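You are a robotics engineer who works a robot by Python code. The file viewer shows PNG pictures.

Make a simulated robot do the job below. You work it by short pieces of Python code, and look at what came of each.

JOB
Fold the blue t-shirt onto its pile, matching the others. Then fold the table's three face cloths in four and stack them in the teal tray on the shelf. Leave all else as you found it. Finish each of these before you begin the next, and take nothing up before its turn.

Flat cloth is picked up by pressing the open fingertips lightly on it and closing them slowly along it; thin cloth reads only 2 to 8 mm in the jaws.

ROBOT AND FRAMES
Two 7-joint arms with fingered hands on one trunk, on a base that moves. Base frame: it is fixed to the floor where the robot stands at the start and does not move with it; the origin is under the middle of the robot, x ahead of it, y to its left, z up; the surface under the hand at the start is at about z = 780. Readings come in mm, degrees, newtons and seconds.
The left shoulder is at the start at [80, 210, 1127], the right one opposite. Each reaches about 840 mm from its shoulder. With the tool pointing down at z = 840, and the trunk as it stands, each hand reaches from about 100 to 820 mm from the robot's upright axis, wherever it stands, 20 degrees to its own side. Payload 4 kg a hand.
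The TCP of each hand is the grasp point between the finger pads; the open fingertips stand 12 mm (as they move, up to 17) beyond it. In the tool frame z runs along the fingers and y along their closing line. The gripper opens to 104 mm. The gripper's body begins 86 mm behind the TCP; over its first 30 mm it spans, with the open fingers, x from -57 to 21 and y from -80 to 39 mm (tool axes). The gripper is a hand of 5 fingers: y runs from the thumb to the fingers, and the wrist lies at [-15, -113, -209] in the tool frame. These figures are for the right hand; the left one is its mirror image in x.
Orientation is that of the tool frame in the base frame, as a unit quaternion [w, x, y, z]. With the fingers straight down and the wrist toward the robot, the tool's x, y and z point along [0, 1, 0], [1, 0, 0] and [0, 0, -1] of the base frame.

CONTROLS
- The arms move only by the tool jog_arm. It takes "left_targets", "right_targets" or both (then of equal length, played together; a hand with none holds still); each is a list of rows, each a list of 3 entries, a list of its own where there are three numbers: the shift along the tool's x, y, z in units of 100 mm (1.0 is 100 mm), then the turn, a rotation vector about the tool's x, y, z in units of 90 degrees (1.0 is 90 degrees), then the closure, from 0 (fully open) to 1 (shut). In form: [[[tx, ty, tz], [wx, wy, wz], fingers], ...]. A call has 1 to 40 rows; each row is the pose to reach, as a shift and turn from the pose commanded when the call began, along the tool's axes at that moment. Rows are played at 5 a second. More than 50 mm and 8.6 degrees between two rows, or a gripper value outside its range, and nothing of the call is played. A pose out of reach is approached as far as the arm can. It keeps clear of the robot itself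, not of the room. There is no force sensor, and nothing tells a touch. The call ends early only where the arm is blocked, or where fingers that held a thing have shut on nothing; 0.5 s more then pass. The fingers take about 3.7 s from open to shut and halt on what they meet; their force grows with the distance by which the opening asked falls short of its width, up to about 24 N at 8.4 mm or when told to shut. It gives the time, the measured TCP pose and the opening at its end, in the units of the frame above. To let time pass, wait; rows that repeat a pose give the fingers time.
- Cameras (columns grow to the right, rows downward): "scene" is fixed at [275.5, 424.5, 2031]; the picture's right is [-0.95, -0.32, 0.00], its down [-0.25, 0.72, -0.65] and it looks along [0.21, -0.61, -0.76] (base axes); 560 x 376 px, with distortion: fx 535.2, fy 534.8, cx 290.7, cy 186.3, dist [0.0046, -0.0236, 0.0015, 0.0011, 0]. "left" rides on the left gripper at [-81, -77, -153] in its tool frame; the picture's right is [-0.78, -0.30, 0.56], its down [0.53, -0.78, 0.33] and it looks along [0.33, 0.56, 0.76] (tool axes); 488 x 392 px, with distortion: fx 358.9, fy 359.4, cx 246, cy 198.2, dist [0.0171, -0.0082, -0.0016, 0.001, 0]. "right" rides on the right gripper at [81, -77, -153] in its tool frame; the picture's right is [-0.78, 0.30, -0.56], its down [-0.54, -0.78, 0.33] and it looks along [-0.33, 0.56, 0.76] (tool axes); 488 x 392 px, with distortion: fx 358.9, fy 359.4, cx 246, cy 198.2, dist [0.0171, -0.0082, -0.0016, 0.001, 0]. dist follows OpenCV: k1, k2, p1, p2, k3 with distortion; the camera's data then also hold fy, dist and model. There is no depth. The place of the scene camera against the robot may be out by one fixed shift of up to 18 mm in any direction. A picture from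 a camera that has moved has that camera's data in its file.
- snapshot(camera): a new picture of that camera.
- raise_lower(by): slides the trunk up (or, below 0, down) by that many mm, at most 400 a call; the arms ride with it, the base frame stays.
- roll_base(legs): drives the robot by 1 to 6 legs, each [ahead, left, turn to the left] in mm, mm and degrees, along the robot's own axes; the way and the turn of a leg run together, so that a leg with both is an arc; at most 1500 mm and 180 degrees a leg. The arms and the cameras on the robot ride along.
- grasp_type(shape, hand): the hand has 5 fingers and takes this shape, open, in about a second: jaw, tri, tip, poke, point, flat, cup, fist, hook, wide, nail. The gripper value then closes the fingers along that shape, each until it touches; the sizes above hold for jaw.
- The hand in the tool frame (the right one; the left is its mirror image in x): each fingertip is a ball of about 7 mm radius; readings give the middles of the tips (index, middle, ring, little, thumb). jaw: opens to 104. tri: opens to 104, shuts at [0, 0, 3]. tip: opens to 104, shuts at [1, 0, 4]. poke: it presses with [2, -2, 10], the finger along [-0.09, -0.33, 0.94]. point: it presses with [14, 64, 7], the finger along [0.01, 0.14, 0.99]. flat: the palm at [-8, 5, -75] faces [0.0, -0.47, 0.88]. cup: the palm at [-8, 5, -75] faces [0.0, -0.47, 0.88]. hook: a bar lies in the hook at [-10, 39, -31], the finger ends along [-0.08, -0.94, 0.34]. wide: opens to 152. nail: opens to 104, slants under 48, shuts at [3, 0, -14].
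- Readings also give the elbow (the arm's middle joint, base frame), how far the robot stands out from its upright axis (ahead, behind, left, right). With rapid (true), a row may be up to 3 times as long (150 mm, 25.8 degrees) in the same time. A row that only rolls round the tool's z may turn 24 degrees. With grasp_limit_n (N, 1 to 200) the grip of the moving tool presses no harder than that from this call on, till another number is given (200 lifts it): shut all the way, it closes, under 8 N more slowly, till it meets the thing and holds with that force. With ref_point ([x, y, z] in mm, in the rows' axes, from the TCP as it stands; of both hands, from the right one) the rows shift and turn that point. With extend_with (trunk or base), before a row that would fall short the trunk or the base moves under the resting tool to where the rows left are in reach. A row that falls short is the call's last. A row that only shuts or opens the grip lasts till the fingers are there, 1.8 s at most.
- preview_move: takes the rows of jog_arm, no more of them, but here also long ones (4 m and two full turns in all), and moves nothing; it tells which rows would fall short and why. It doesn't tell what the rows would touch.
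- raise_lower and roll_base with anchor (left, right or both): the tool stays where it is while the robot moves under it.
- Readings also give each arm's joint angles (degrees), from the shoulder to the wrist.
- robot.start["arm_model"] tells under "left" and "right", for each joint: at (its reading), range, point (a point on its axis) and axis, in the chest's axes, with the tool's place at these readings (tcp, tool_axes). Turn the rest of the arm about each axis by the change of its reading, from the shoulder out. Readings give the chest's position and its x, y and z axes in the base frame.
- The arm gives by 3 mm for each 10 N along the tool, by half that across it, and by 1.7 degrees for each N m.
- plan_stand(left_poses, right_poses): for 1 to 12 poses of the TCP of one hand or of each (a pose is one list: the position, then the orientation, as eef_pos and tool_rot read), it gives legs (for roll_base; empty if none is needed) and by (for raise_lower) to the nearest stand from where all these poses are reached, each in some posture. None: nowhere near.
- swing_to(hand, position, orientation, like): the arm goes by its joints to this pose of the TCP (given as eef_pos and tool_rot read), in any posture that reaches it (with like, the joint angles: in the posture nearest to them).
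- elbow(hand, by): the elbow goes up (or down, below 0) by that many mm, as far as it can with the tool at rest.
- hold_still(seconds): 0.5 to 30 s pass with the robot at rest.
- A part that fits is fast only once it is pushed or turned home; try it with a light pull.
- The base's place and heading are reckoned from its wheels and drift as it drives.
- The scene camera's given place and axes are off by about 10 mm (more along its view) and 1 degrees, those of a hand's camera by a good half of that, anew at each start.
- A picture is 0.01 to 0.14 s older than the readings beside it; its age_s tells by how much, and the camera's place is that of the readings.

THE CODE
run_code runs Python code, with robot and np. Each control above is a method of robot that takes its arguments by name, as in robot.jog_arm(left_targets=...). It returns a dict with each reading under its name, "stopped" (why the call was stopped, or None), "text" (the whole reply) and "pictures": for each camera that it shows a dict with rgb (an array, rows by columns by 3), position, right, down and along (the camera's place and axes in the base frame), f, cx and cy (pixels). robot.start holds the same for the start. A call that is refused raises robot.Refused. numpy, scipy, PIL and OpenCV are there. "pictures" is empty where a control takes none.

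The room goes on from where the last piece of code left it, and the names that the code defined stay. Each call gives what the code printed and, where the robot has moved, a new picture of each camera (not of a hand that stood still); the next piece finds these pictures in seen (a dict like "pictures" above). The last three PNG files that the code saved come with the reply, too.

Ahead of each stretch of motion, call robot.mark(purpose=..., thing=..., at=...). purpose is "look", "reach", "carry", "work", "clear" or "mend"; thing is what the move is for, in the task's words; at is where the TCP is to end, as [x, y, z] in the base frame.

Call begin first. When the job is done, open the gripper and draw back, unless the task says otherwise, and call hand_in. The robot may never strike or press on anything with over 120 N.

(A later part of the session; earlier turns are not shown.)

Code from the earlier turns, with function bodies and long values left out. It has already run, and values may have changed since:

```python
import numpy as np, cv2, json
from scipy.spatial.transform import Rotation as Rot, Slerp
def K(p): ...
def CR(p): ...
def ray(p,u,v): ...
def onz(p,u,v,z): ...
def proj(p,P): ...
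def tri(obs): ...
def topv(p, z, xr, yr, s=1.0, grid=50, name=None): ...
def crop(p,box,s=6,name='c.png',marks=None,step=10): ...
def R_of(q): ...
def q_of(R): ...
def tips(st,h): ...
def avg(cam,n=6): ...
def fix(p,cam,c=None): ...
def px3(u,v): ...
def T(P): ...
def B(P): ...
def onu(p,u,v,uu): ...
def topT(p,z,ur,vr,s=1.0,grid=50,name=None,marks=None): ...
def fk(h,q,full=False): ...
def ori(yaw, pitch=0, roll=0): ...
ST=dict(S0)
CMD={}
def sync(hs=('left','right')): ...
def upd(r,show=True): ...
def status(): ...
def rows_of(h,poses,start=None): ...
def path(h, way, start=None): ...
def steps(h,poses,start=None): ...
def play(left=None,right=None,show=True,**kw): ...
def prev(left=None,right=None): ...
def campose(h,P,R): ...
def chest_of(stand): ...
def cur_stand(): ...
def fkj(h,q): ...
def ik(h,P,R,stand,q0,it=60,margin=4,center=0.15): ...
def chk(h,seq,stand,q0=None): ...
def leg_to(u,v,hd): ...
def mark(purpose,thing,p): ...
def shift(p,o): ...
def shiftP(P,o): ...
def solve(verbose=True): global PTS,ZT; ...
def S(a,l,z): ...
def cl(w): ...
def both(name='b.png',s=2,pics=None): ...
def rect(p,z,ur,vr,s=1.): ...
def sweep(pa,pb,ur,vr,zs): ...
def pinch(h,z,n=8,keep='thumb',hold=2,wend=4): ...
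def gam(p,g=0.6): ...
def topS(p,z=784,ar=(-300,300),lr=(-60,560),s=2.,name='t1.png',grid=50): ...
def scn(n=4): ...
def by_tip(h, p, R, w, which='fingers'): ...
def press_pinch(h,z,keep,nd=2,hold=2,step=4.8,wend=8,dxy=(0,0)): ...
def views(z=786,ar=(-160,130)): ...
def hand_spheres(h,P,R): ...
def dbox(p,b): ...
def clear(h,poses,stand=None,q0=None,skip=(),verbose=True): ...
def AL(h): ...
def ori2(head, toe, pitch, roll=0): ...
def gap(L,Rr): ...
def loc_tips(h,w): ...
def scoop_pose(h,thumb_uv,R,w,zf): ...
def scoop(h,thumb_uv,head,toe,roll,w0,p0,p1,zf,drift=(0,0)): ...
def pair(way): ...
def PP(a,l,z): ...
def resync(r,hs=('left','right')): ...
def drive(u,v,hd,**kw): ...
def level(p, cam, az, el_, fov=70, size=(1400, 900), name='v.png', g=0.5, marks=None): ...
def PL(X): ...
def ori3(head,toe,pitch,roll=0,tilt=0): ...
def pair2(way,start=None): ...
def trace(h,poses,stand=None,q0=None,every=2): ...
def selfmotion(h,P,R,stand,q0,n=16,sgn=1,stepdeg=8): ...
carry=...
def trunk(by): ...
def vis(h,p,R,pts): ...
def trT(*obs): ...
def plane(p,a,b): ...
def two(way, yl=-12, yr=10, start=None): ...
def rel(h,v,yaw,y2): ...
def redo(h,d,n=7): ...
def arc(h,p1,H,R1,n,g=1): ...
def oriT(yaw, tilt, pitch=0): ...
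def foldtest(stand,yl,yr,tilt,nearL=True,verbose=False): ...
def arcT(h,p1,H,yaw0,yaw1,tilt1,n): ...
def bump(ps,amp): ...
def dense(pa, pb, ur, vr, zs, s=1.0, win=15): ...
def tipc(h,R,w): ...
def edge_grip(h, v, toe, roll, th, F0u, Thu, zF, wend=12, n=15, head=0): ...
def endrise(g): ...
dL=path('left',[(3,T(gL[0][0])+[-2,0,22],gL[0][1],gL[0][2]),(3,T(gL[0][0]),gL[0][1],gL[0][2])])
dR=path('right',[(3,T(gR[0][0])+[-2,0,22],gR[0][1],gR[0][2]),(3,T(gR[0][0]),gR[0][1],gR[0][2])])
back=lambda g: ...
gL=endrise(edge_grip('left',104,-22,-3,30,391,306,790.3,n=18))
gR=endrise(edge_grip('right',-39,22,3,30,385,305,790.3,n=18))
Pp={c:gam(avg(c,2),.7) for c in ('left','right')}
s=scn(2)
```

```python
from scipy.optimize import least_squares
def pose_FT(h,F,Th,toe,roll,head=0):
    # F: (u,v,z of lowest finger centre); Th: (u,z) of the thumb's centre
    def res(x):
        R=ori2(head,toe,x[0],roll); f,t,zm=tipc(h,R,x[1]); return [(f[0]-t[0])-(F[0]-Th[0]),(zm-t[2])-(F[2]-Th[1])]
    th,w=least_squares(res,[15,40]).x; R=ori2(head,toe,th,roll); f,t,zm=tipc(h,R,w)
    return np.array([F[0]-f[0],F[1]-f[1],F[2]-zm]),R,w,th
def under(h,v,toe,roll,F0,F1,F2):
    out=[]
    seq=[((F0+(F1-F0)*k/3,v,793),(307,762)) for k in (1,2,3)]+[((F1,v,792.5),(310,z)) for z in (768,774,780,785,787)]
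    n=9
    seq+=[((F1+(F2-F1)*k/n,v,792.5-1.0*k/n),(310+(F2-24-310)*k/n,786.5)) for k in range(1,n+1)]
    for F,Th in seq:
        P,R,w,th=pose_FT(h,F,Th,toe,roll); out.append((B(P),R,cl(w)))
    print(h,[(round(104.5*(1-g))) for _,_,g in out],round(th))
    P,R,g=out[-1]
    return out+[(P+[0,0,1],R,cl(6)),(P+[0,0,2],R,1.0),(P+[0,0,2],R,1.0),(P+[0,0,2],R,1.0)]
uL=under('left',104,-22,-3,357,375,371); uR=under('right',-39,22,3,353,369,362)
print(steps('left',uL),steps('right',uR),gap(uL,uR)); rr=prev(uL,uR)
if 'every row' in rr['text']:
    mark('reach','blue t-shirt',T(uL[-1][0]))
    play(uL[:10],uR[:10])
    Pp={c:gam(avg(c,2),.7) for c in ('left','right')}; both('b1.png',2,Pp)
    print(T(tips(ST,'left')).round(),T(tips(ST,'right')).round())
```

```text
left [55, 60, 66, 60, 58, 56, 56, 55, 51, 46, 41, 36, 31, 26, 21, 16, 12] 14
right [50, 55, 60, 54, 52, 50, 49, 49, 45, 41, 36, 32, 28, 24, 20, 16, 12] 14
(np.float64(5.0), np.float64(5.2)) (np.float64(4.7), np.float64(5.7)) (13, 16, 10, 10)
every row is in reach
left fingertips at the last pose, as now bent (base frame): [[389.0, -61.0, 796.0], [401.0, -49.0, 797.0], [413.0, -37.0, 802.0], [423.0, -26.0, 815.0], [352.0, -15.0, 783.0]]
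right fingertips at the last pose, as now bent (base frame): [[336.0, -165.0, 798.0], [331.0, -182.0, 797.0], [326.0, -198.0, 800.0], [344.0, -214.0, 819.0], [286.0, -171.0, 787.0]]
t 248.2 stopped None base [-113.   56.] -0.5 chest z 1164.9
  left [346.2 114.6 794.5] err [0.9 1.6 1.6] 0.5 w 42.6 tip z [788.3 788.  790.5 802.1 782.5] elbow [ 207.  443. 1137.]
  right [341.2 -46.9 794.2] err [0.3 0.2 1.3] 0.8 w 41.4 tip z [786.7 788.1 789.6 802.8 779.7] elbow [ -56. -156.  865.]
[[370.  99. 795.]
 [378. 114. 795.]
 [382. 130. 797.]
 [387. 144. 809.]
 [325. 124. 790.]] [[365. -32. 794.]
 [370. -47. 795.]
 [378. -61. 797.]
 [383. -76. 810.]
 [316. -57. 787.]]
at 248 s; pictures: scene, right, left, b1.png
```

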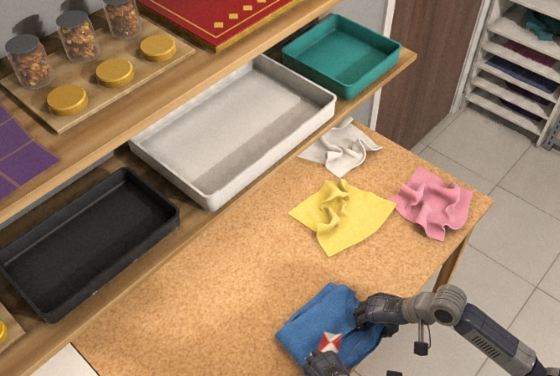

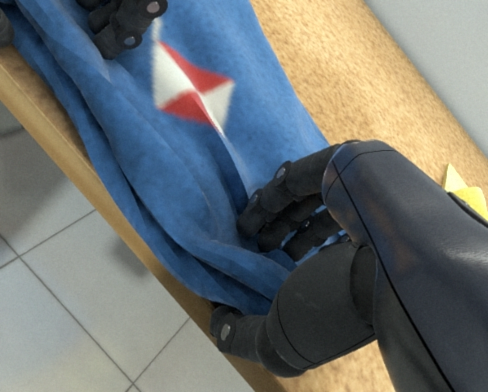

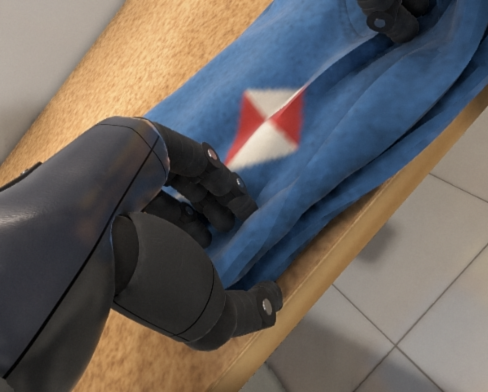

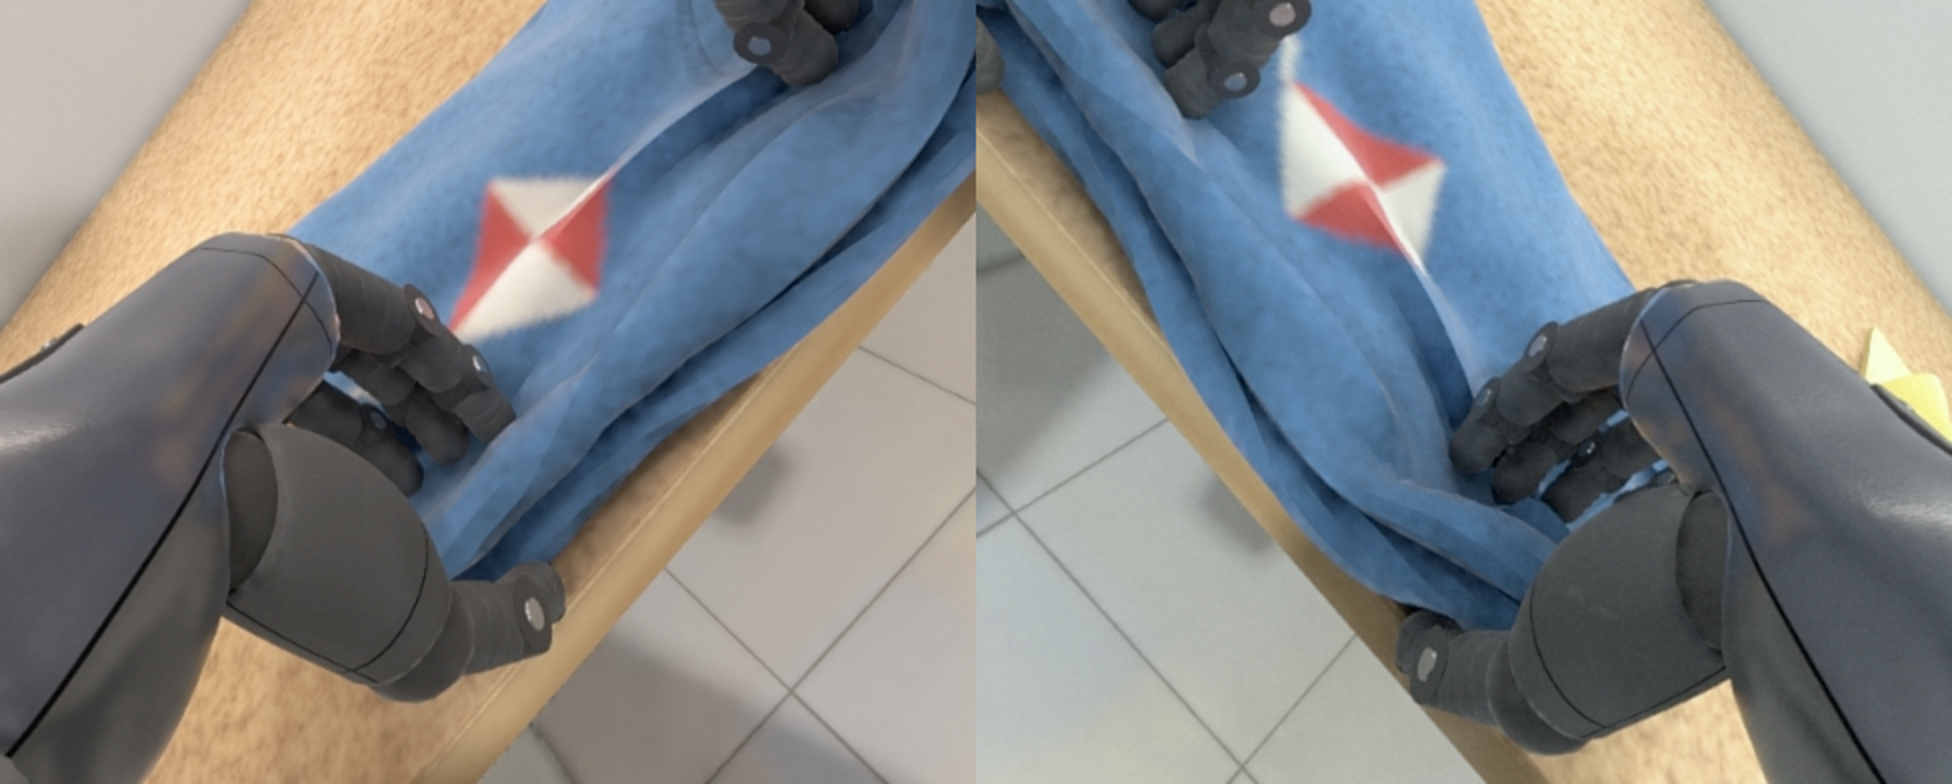

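```python
def under2(h,v,toe,roll,F1,F2,zt,k0=3):
    out=[]; n=9
    for k in range(k0,n+1):
        P,R,w,th=pose_FT(h,(F1+(F2-F1)*k/n,v,792.3-1.0*k/n),(310+(F2-24-310)*k/n,zt),toe,roll); out.append((B(P),R,cl(w)))
    P,R,g=out[-1]; print(h,round(th))
    return out+[(P,R,cl(6)),(P+[0,0,.5],R,1.0),(P+[0,0,.5],R,1.0),(P+[0,0,.5],R,1.0)]
vL=under2('left',104,-22,-3,375,371,783.5); vR=under2('right',-39,22,3,369,362,785)
print(steps('left',vL),steps('right',vR),gap(vL,vR))
play(vL,vR)
Pp={c:gam(avg(c,2),.7) for c in ('left','right')}; both('b1.png',2,Pp)
print(T(tips(ST,'left')).round(),T(tips(ST,'right')).round())
```

```text
left 21
right 17
(np.float64(2.5), np.float64(3.6)) (np.float64(1.6), np.float64(2.5)) (13, 6, 10, 10)
t 251.2 stopped None base [-113.   56.] -0.5 chest z 1164.9
  left [338.7 110.1 795.5] err [-18.5   3.3   4.1] 2.1 w 9.2 tip z [788.5 790.5 793.1 806.7 777.5] elbow [ 194.  445. 1086.]
  right [337.3 -43.5 796.5] err [-11.2  -1.8   4.3] 1.1 w 2.9 tip z [789.3 790.  792.1 804.9 780.1] elbow [ -97. -117.  873.]
[[335. 106. 795.]
 [348. 118. 798.]
 [356. 133. 800.]
 [359. 147. 814.]
 [320. 123. 785.]] [[335. -39. 796.]
 [343. -51. 797.]
 [351. -67. 799.]
 [354. -82. 812.]
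 [319. -53. 787.]]
at 251 s; pictures: scene, right, left, b1.png
```

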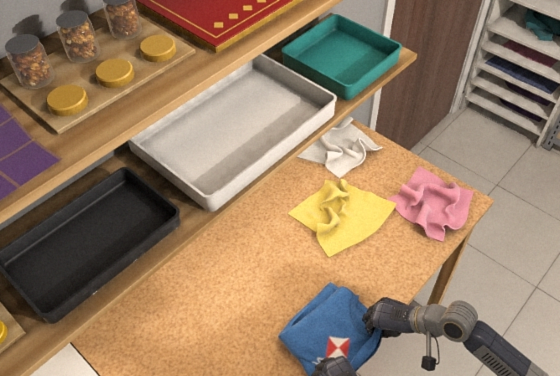

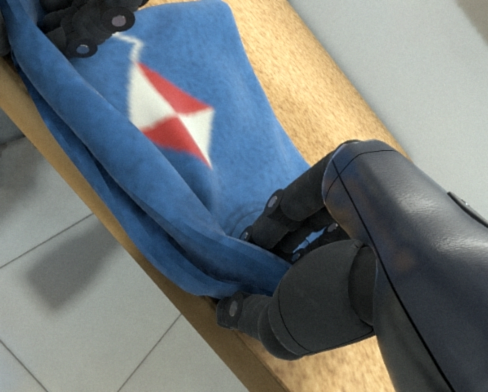

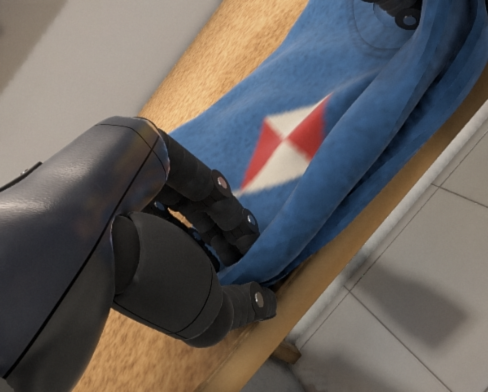

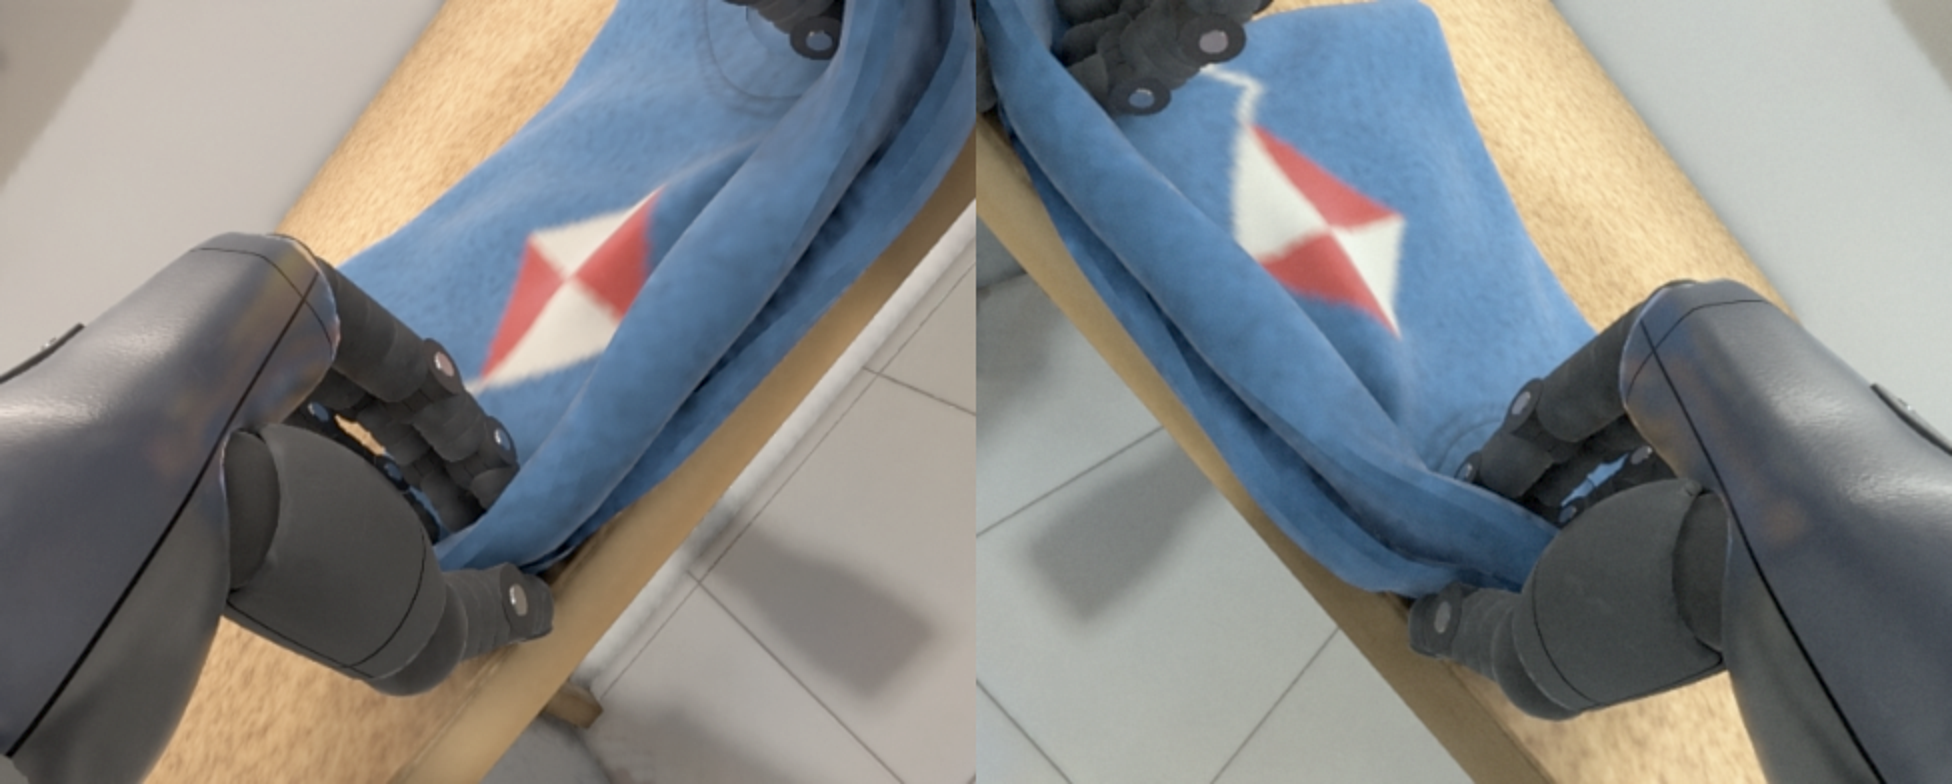

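```python
pl=T(np.array(ST['left_eef_pos'])); pr=T(np.array(ST['right_eef_pos']))
L=path('left',[(2,pl+[-3,-2,0],CMD['left'][1],1),(3,pl+[-3,-2,5],CMD['left'][1],1)]); Rr=path('right',[(2,pr+[-2,1,0],CMD['right'][1],1),(3,pr+[-2,1,4],CMD['right'][1],1)])
mark('mend','blue t-shirt',pl+[-3,-2,5])
play(L,Rr)
Pp={c:gam(avg(c,2),.7) for c in ('left','right')}; both('b1.png',2,Pp)
print(T(tips(ST,'left')).round(),T(tips(ST,'right')).round())
s=scn(2); topT(gam(s,.8),800,(280,580),(-150,200),3,name='t.png')
```

```text
t 253.4 stopped None base [-113.   56.] -0.5 chest z 1165.4
  left [335.6 110.2 799.3] err [-0.2  2.1 -1.2] 0.2 w 0.0 tip z [790.  792.1 794.5 808.9 785.9] elbow [ 190.  449. 1082.]
  right [335.9 -41.2 800.6] err [0.6 1.3 0.1] 0.5 w 0.0 tip z [792.  792.2 794.4 808.7 786. ] elbow [-110. -105.  879.]
[[338. 104. 797.]
 [347. 118. 799.]
 [348. 134. 801.]
 [350. 148. 816.]
 [328. 116. 793.]] [[340. -32. 799.]
 [348. -49. 799.]
 [348. -67. 801.]
 [350. -81. 816.]
 [326. -47. 793.]]
at 253 s; pictures: scene, right, left, b1.png, t.png
```

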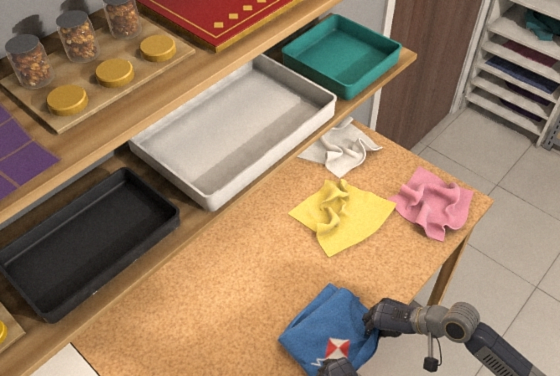

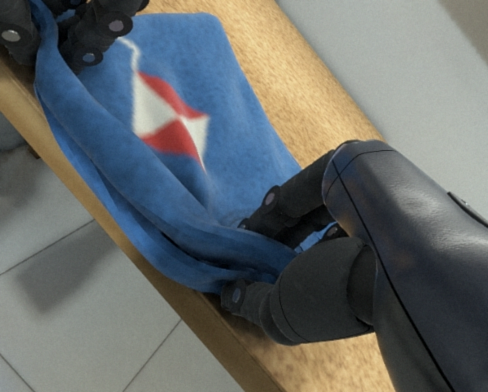

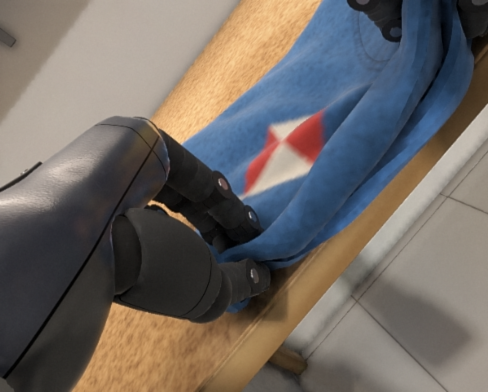

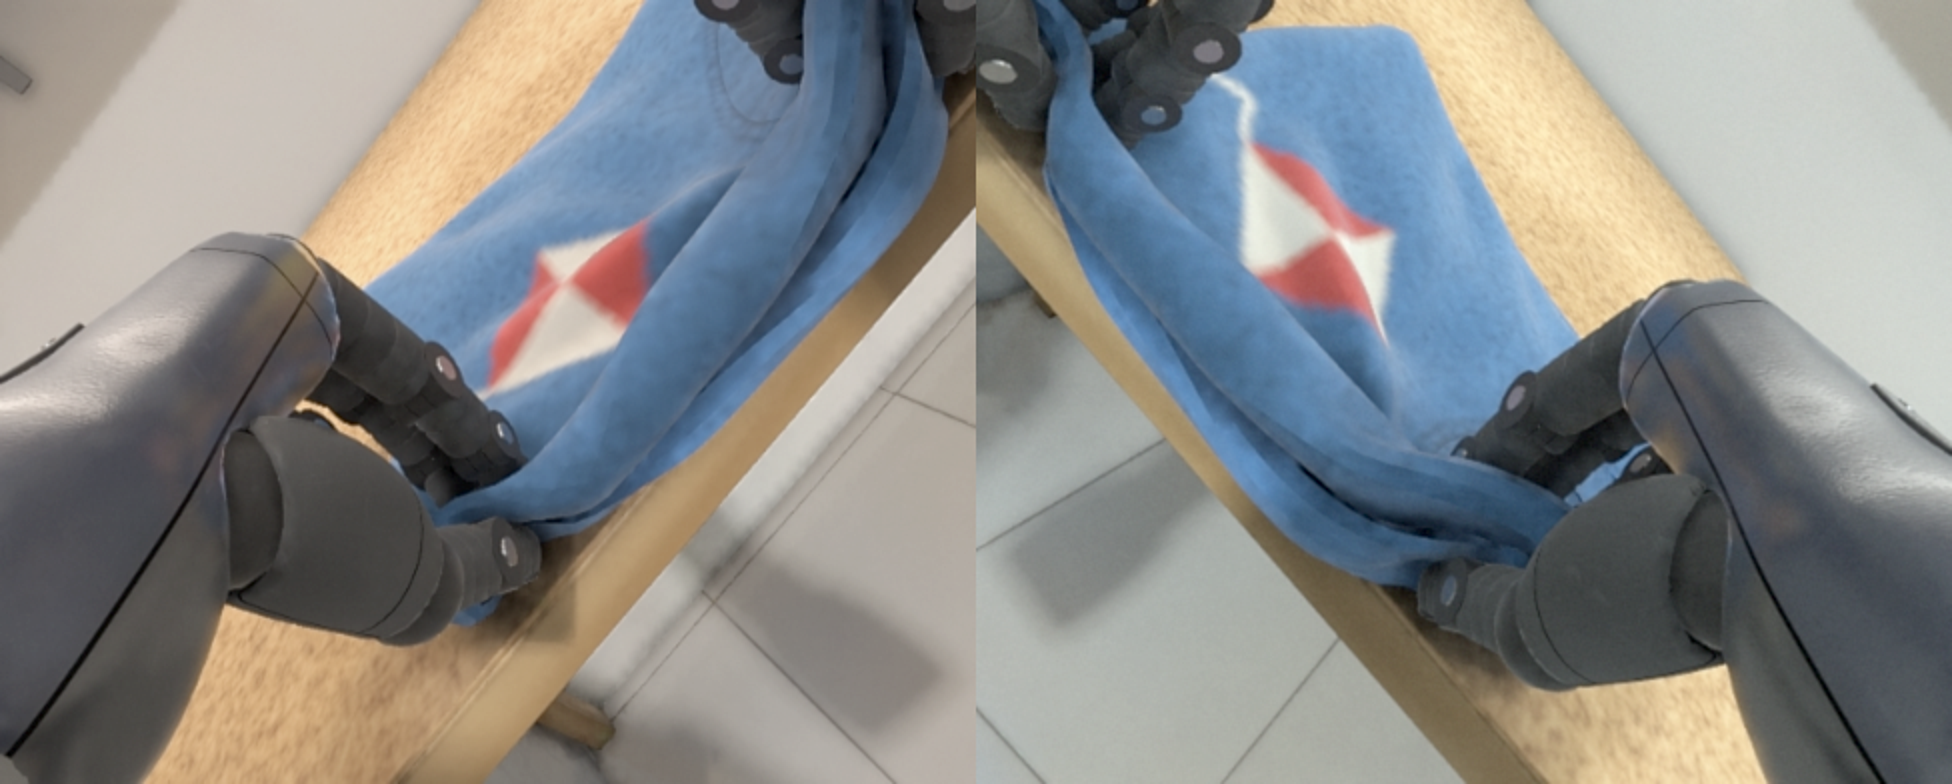

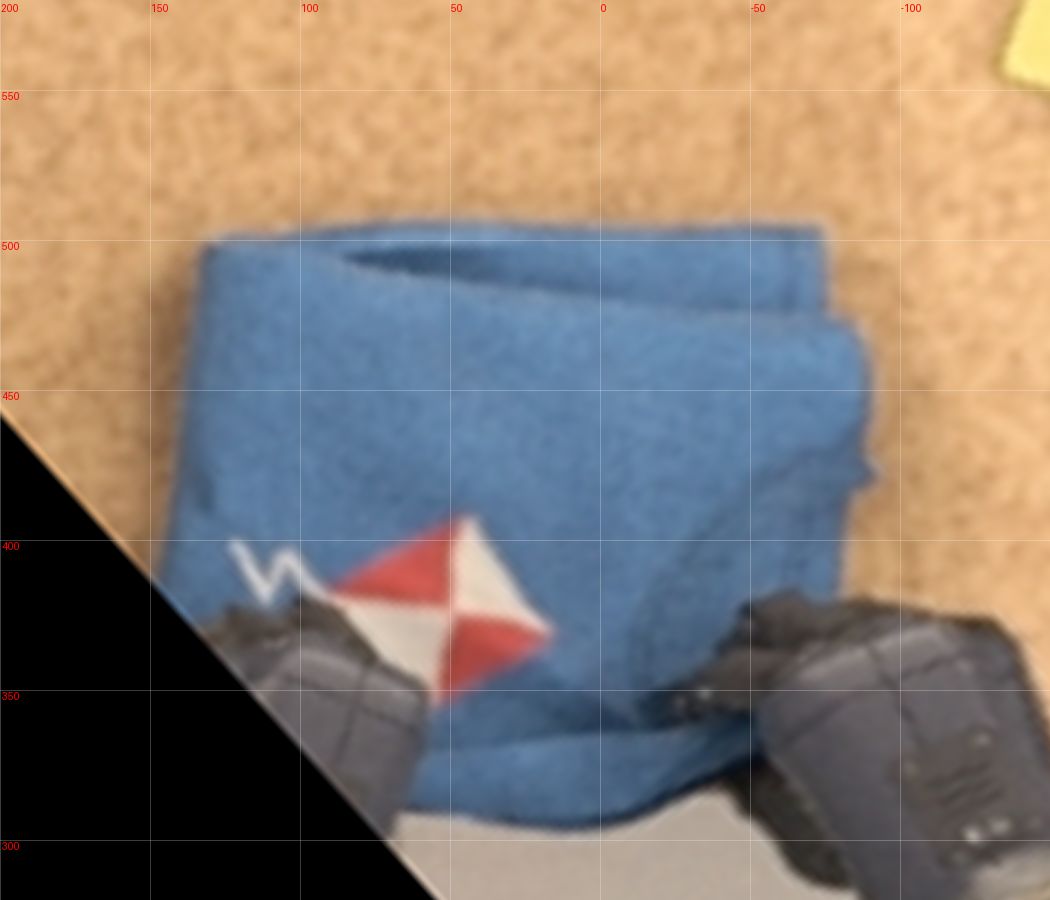

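```python
pl=T(CMD['left'][0]); pr=T(CMD['right'][0])
L=path('left',[(5,[352,109,870],ori2(0,-22,18,-3),1)]); Rr=path('right',[(5,[352,-43,870],ori2(0,22,18,3),1)])
mark('carry','blue t-shirt',[470,109,980])
play(L,Rr)
Pp={c:gam(avg(c,2),.7) for c in ('left','right')}; both('b1.png',2,Pp)
s=scn(2); topT(gam(s,.8),800,(280,580),(-150,200),3,name='t.png')
```

```text
t 254.7 stopped None base [-113.   56.] -0.5 chest z 1165.2
  left [352.8 111.1 868.6] err [ 0.8  2.1 -1.4] 0.2 w 0.1 tip z [859.1 860.8 863.1 877.3 855.5] elbow [ 198.  458. 1146.]
  right [352.3 -42.4 870.2] err [0.3 0.6 0.2] 0.4 w 0.0 tip z [862.2 861.9 864.2 878.4 855.4] elbow [ -52. -161.  865.]
at 255 s; pictures: scene, right, left, b1.png, t.png
```

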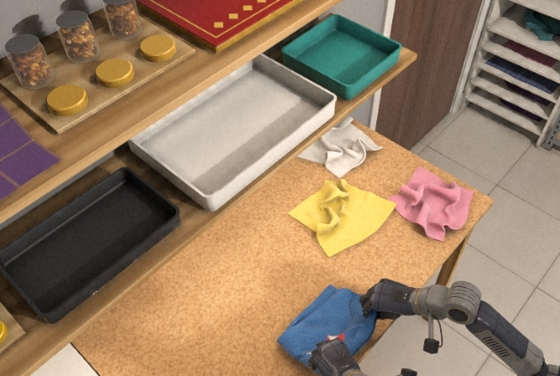

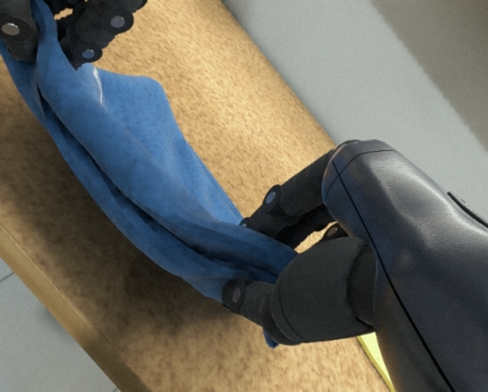

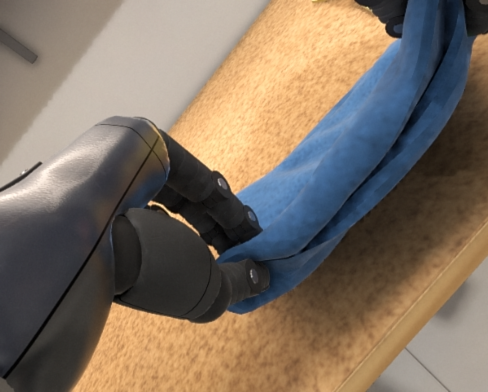

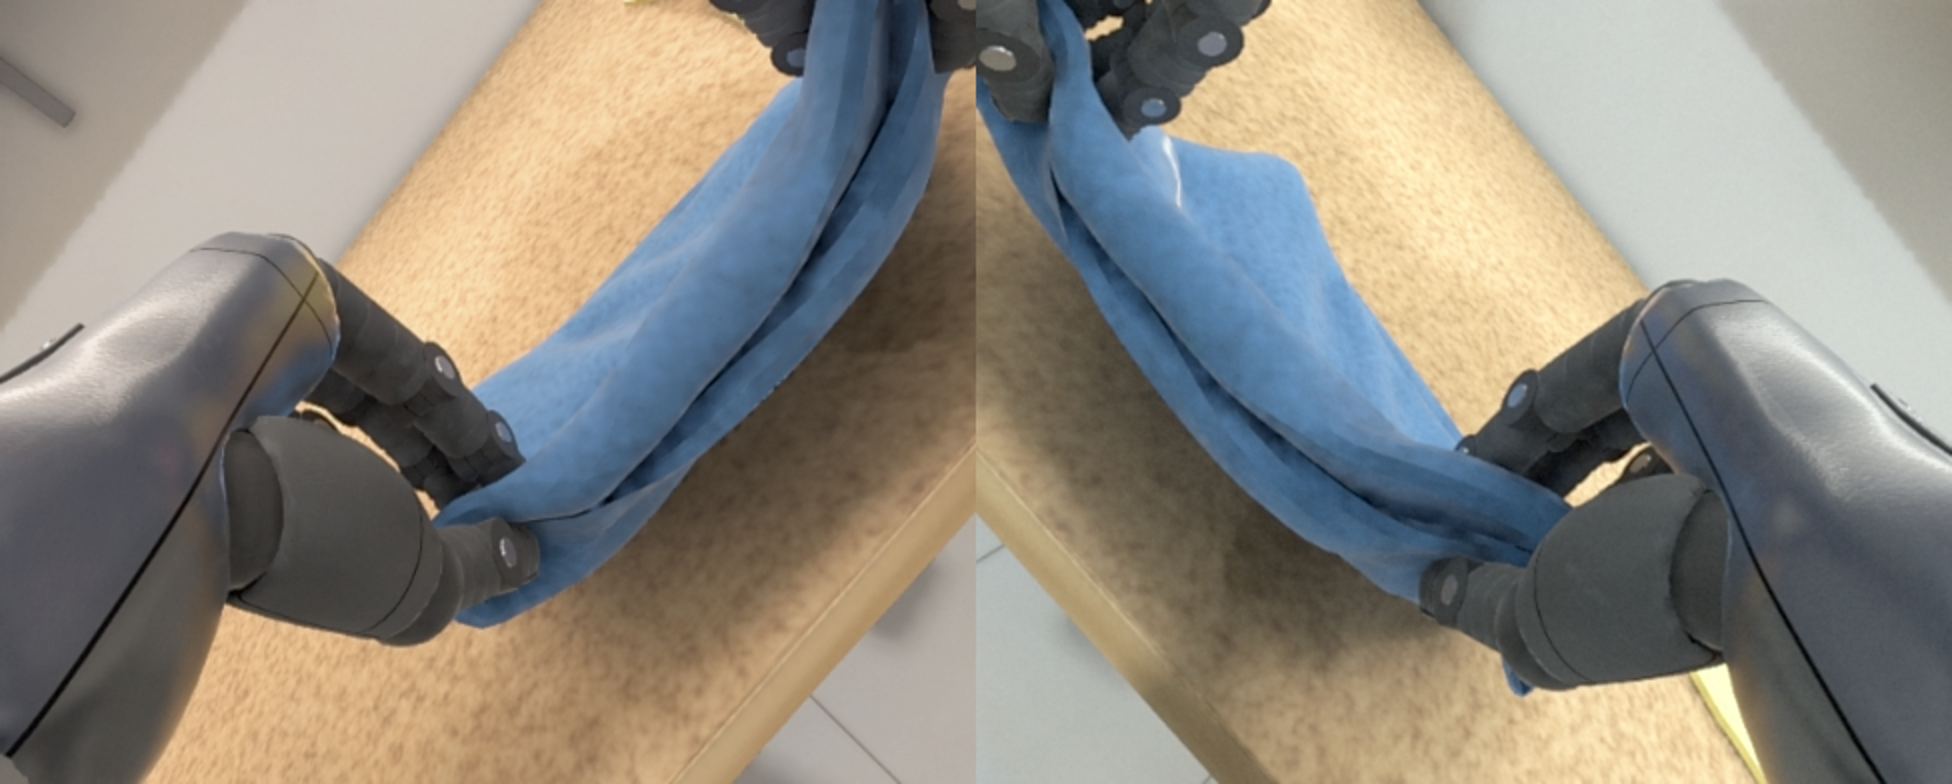

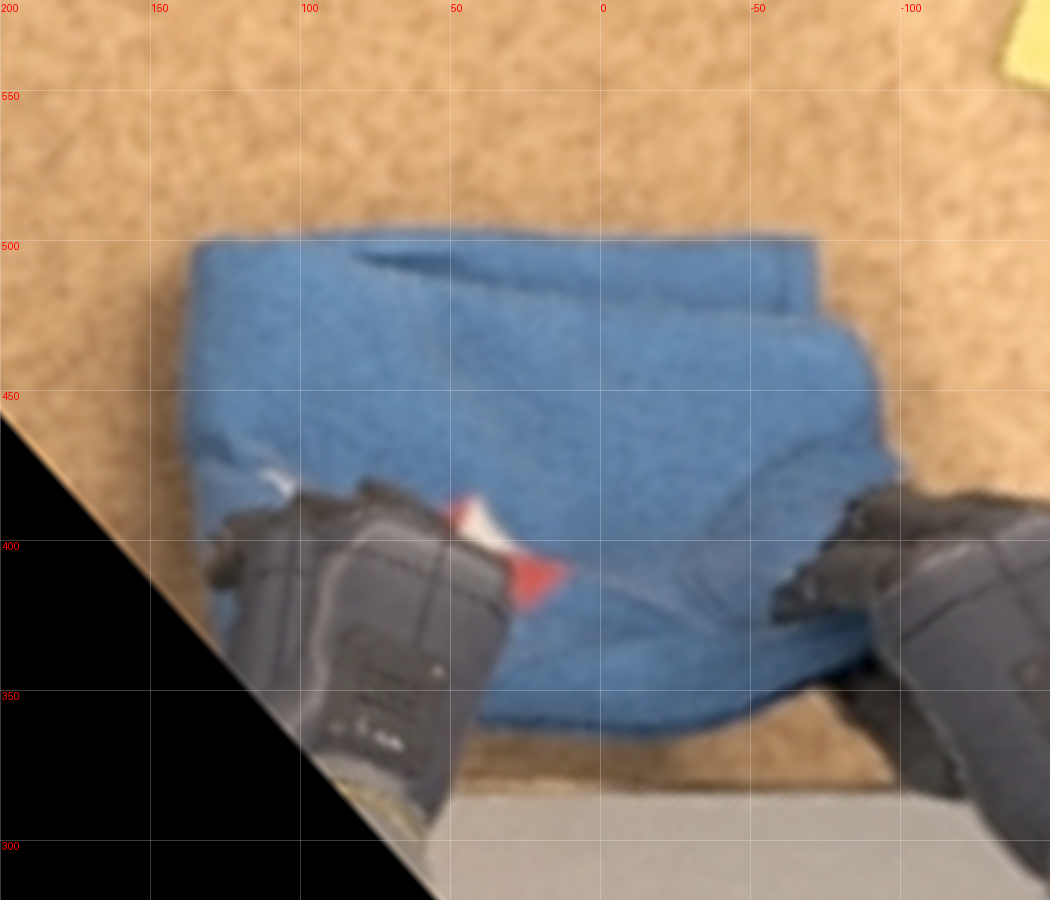

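```python
def pk(way,start=None):
    # way: (rows, mid, heading, pitch)
    wl=[];wr=[]
    for n,m,hd,pit in way:
        d=Rot.from_euler('z',hd,degrees=True).apply([0,76,0])
        wl.append((n,np.array(m)+d,ori2(hd,-22,pit,-3),1)); wr.append((n,np.array(m)-d,ori2(hd,22,pit,3),1))
    return path('left',wl,start and start[0]),path('right',wr,start and start[1])
L,Rr=pk([(4,[405,36,950],0,22),(4,[425,75,1010],-3,28)])
qL=clear('left',L); qR=clear('right',Rr); print(steps('left',L),gap(L,Rr))
s0=cur_stand(); st=(83,294,18.4,s0[3]); a=carry(L[-1],s0,st); b=carry(Rr[-1],s0,st); print(T(a[0]).round(),T(b[0]).round())
L2,R2=pk([(5,PP(-10,10,1008),8,42),(4,PP(108,16.5,995),8,52),(8,PP(-65,16.5,838),8,25)],start=(a,b))
clear('left',L2,st,qL); clear('right',R2,st,qR); trace('left',L2,st,qL,4); trace('right',R2,st,qR,4)
rr=prev(L,Rr)
```

```text
left ik err 0.1 {} q [ 51.  76. -87. 116.  29. -55.  49.]
right ik err 0.0 {} q [ 22.  40. -51. 116.   7. -79.  21.]
(np.float64(31.8), np.float64(1.7)) (16, 0, 10, 10)
[ 564.  559. 1010.] [ 605.  413. 1010.]
left ik err 0.2 {'shelf': (22, 3, 5), 'sidewall': (30, 3, 14)} q [  51.   79. -115.   65.   -9.   11.   87.]
right ik err 0.0 {'shelf': (19, 2, 5)} q [-17.  45. -43.  58. -21. -54.  53.]
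left 0 [ 572.  578. 1010.] e 0.0 [ 54.  74. -87. 114.  29. -49.  43.] elb [ 156.  800. 1082.] wr [ 370.  596. 1136.]
left 4 [ 686.  753. 1008.] e 0.2 [  49.   96. -115.   70.   57.   13.   33.] elb [ 188.  800. 1206.] wr [ 467.  790. 1094.]
left 8 [802. 773. 995.] e 0.0 [ 26.  79. -99.  26.  25.  27.  50.] elb [ 288.  739. 1114.] wr [ 572.  809. 1043.]
left 12 [717. 763. 911.] e 0.0 [  42.   77. -103.   51.    4.   15.   67.] elb [ 217.  783. 1102.] wr [ 503.  801. 1010.]
left 16 [631. 752. 838.] e 0.1 [  51.   79. -115.   65.   -9.   11.   87.] elb [ 178.  802. 1119.] wr [446. 794. 982.]
right 0 [ 612.  431. 1010.] e 0.0 [ 18.  40. -53. 113.   0. -77.  24.] elb [406. 105. 928.] wr [ 444.  319. 1136.]
right 4 [ 707.  602. 1008.] e 0.0 [-11.  58. -49.  65. -22. -58.  49.] elb [446. 228. 997.] wr [ 507.  506. 1094.]
right 8 [824. 623. 995.] e 0.0 [-17.  69. -50.  27. -44. -32.  76.] elb [ 455.  268. 1046.] wr [ 611.  525. 1043.]
right 12 [738. 612. 911.] e 0.0 [-15.  55. -45.  47. -29. -44.  58.] elb [429. 240. 983.] wr [ 543.  517. 1011.]
right 16 [652. 602. 838.] e 0.0 [-17.  45. -43.  58. -21. -54.  53.] elb [397. 226. 945.] wr [486. 510. 983.]
every row is in reach
left fingertips at the last pose, as now bent (base frame): [[455.0, -30.0, 1008.0], [468.0, -21.0, 1011.0], [476.0, -6.0, 1013.0], [482.0, 7.0, 1027.0], [452.0, -14.0, 1002.0]]
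right fingertips at the last pose, as now bent (base frame): [[396.0, -157.0, 1010.0], [395.0, -173.0, 1012.0], [387.0, -190.0, 1014.0], [381.0, -202.0, 1028.0], [379.0, -163.0, 1002.0]]
at 255 s; pictures: scene
```

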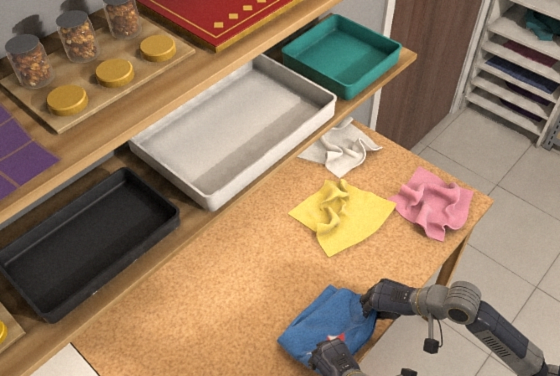

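```python
mark('carry','blue t-shirt',PP(-65,16.5,838))
play(L,Rr)
Pa={c:gam(avg(c,1),.7) for c in ('left','right')}; both('b0.png',2,Pa)
s=scn(1); crop(gam(s,.8),(230,230,450,376),6,'s.png')
```

```text
t 257.2 stopped None base [-113.   56.] -0.5 chest z 1164.0
  left [ 429.6  153.2 1008.7] err [ 0.6  2.4 -1.3] 0.2 w 0.0 tip z [ 999.6 1002.9 1006.  1019.8  994.5] elbow [ 143.  503. 1216.]
  right [ 4.206e+02 -6.000e-01  1.011e+03] err [-0.4  0.3  1. ] 0.4 w 0.0 tip z [1002.9 1004.8 1007.1 1021.5  994.8] elbow [ 126. -234.  923.]
at 258 s; pictures: scene, right, left, b0.png, s.png
```

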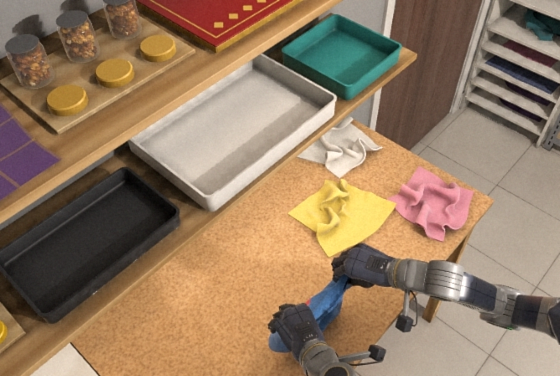

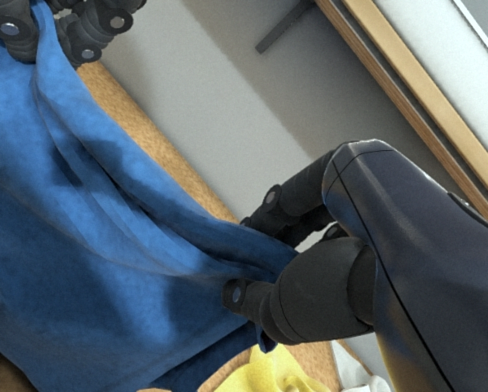

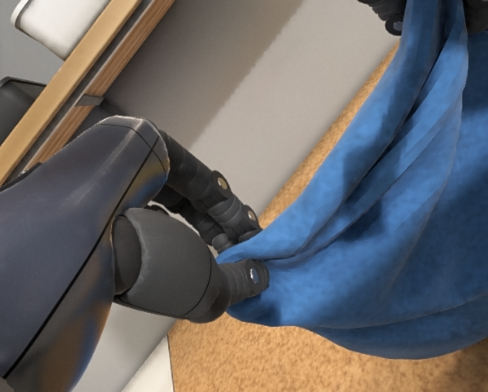

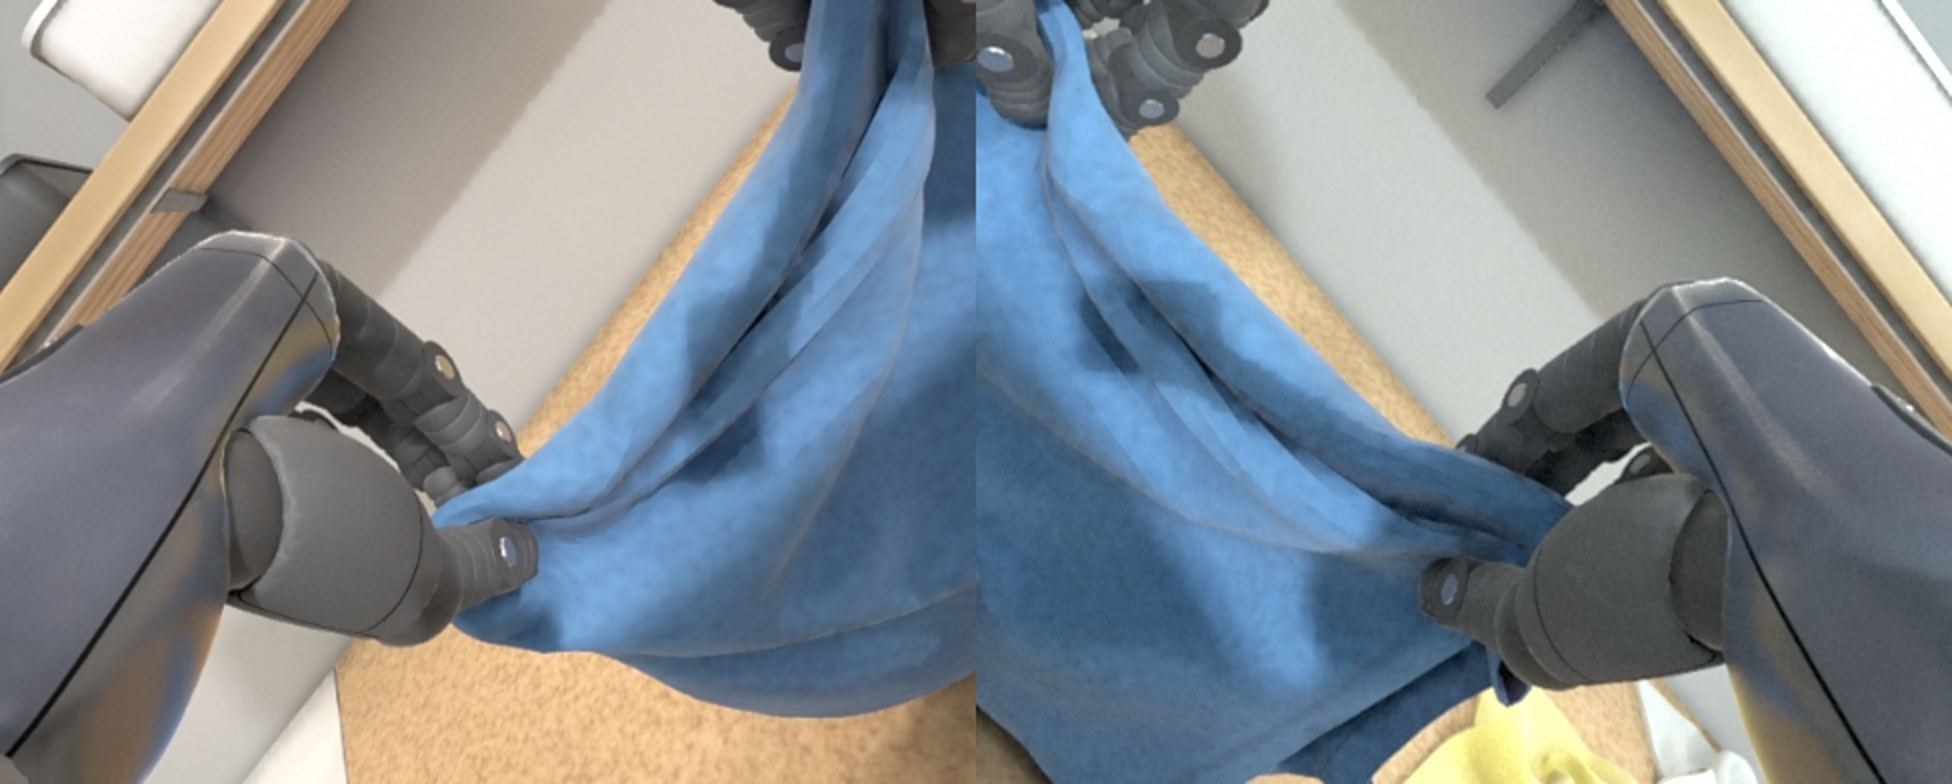

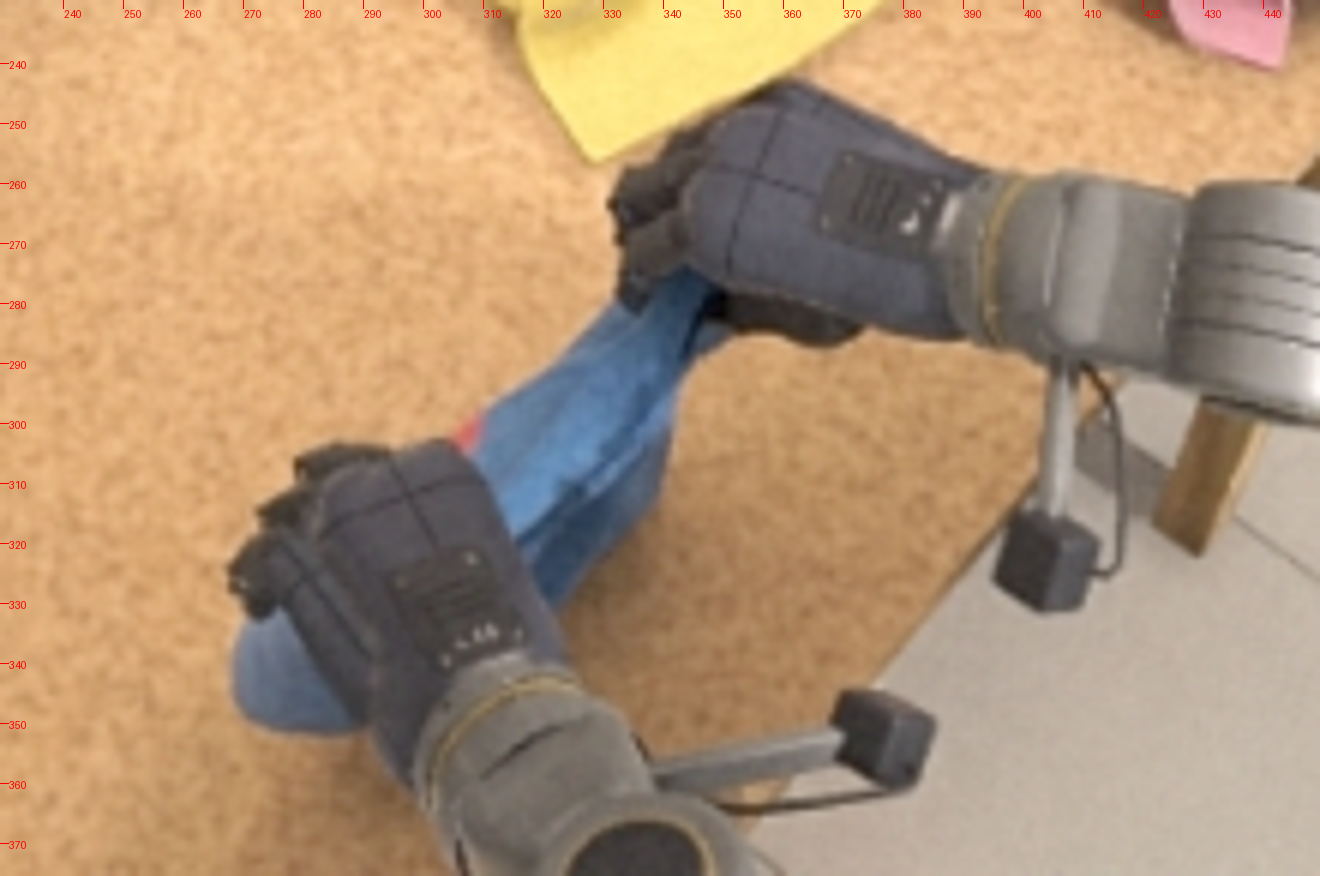

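```python
drive(83,294,18.4)
Pp={c:gam(avg(c,2),.7) for c in ('left','right')}; both('b1.png',2,Pp)
mk=[PP(-96,-101,813),PP(96,-101,813),PP(-96,122,813),PP(96,122,813),PP(-53,-125,813),PP(53,-125,813),[710,692,813],[937,897,780],[937,466,780],[937,700,780],[700,466,780]]
level(Pp['left'],'left',5,-30,fov=85,name='v1.png',g=.9,marks=mk); level(Pp['right'],'right',25,-30,fov=85,name='v2.png',g=.9,marks=mk)
```

```text
t 261.2 stopped None base [ 89. 296.] 19.1 chest z 1164.4
  left [ 566.9  567.4 1008.5] err [-0.2  2.4 -1.3] 0.2 w 0.0 tip z [1000.2 1002.7 1005.8 1019.7  994.3] elbow [ 180.  809. 1189.]
  right [ 608.7  419.2 1010.9] err [-0.5  0.2  1. ] 0.4 w 0.0 tip z [1002.8 1004.8 1007.1 1021.4  994.6] elbow [406. 102. 923.]
[231.86932695603184, 205.35730422525654, 18.9] [580.0, 270.0, 520.0, 360.0]
at 261 s; pictures: scene, right, left, b1.png, v1.png, v2.png
```

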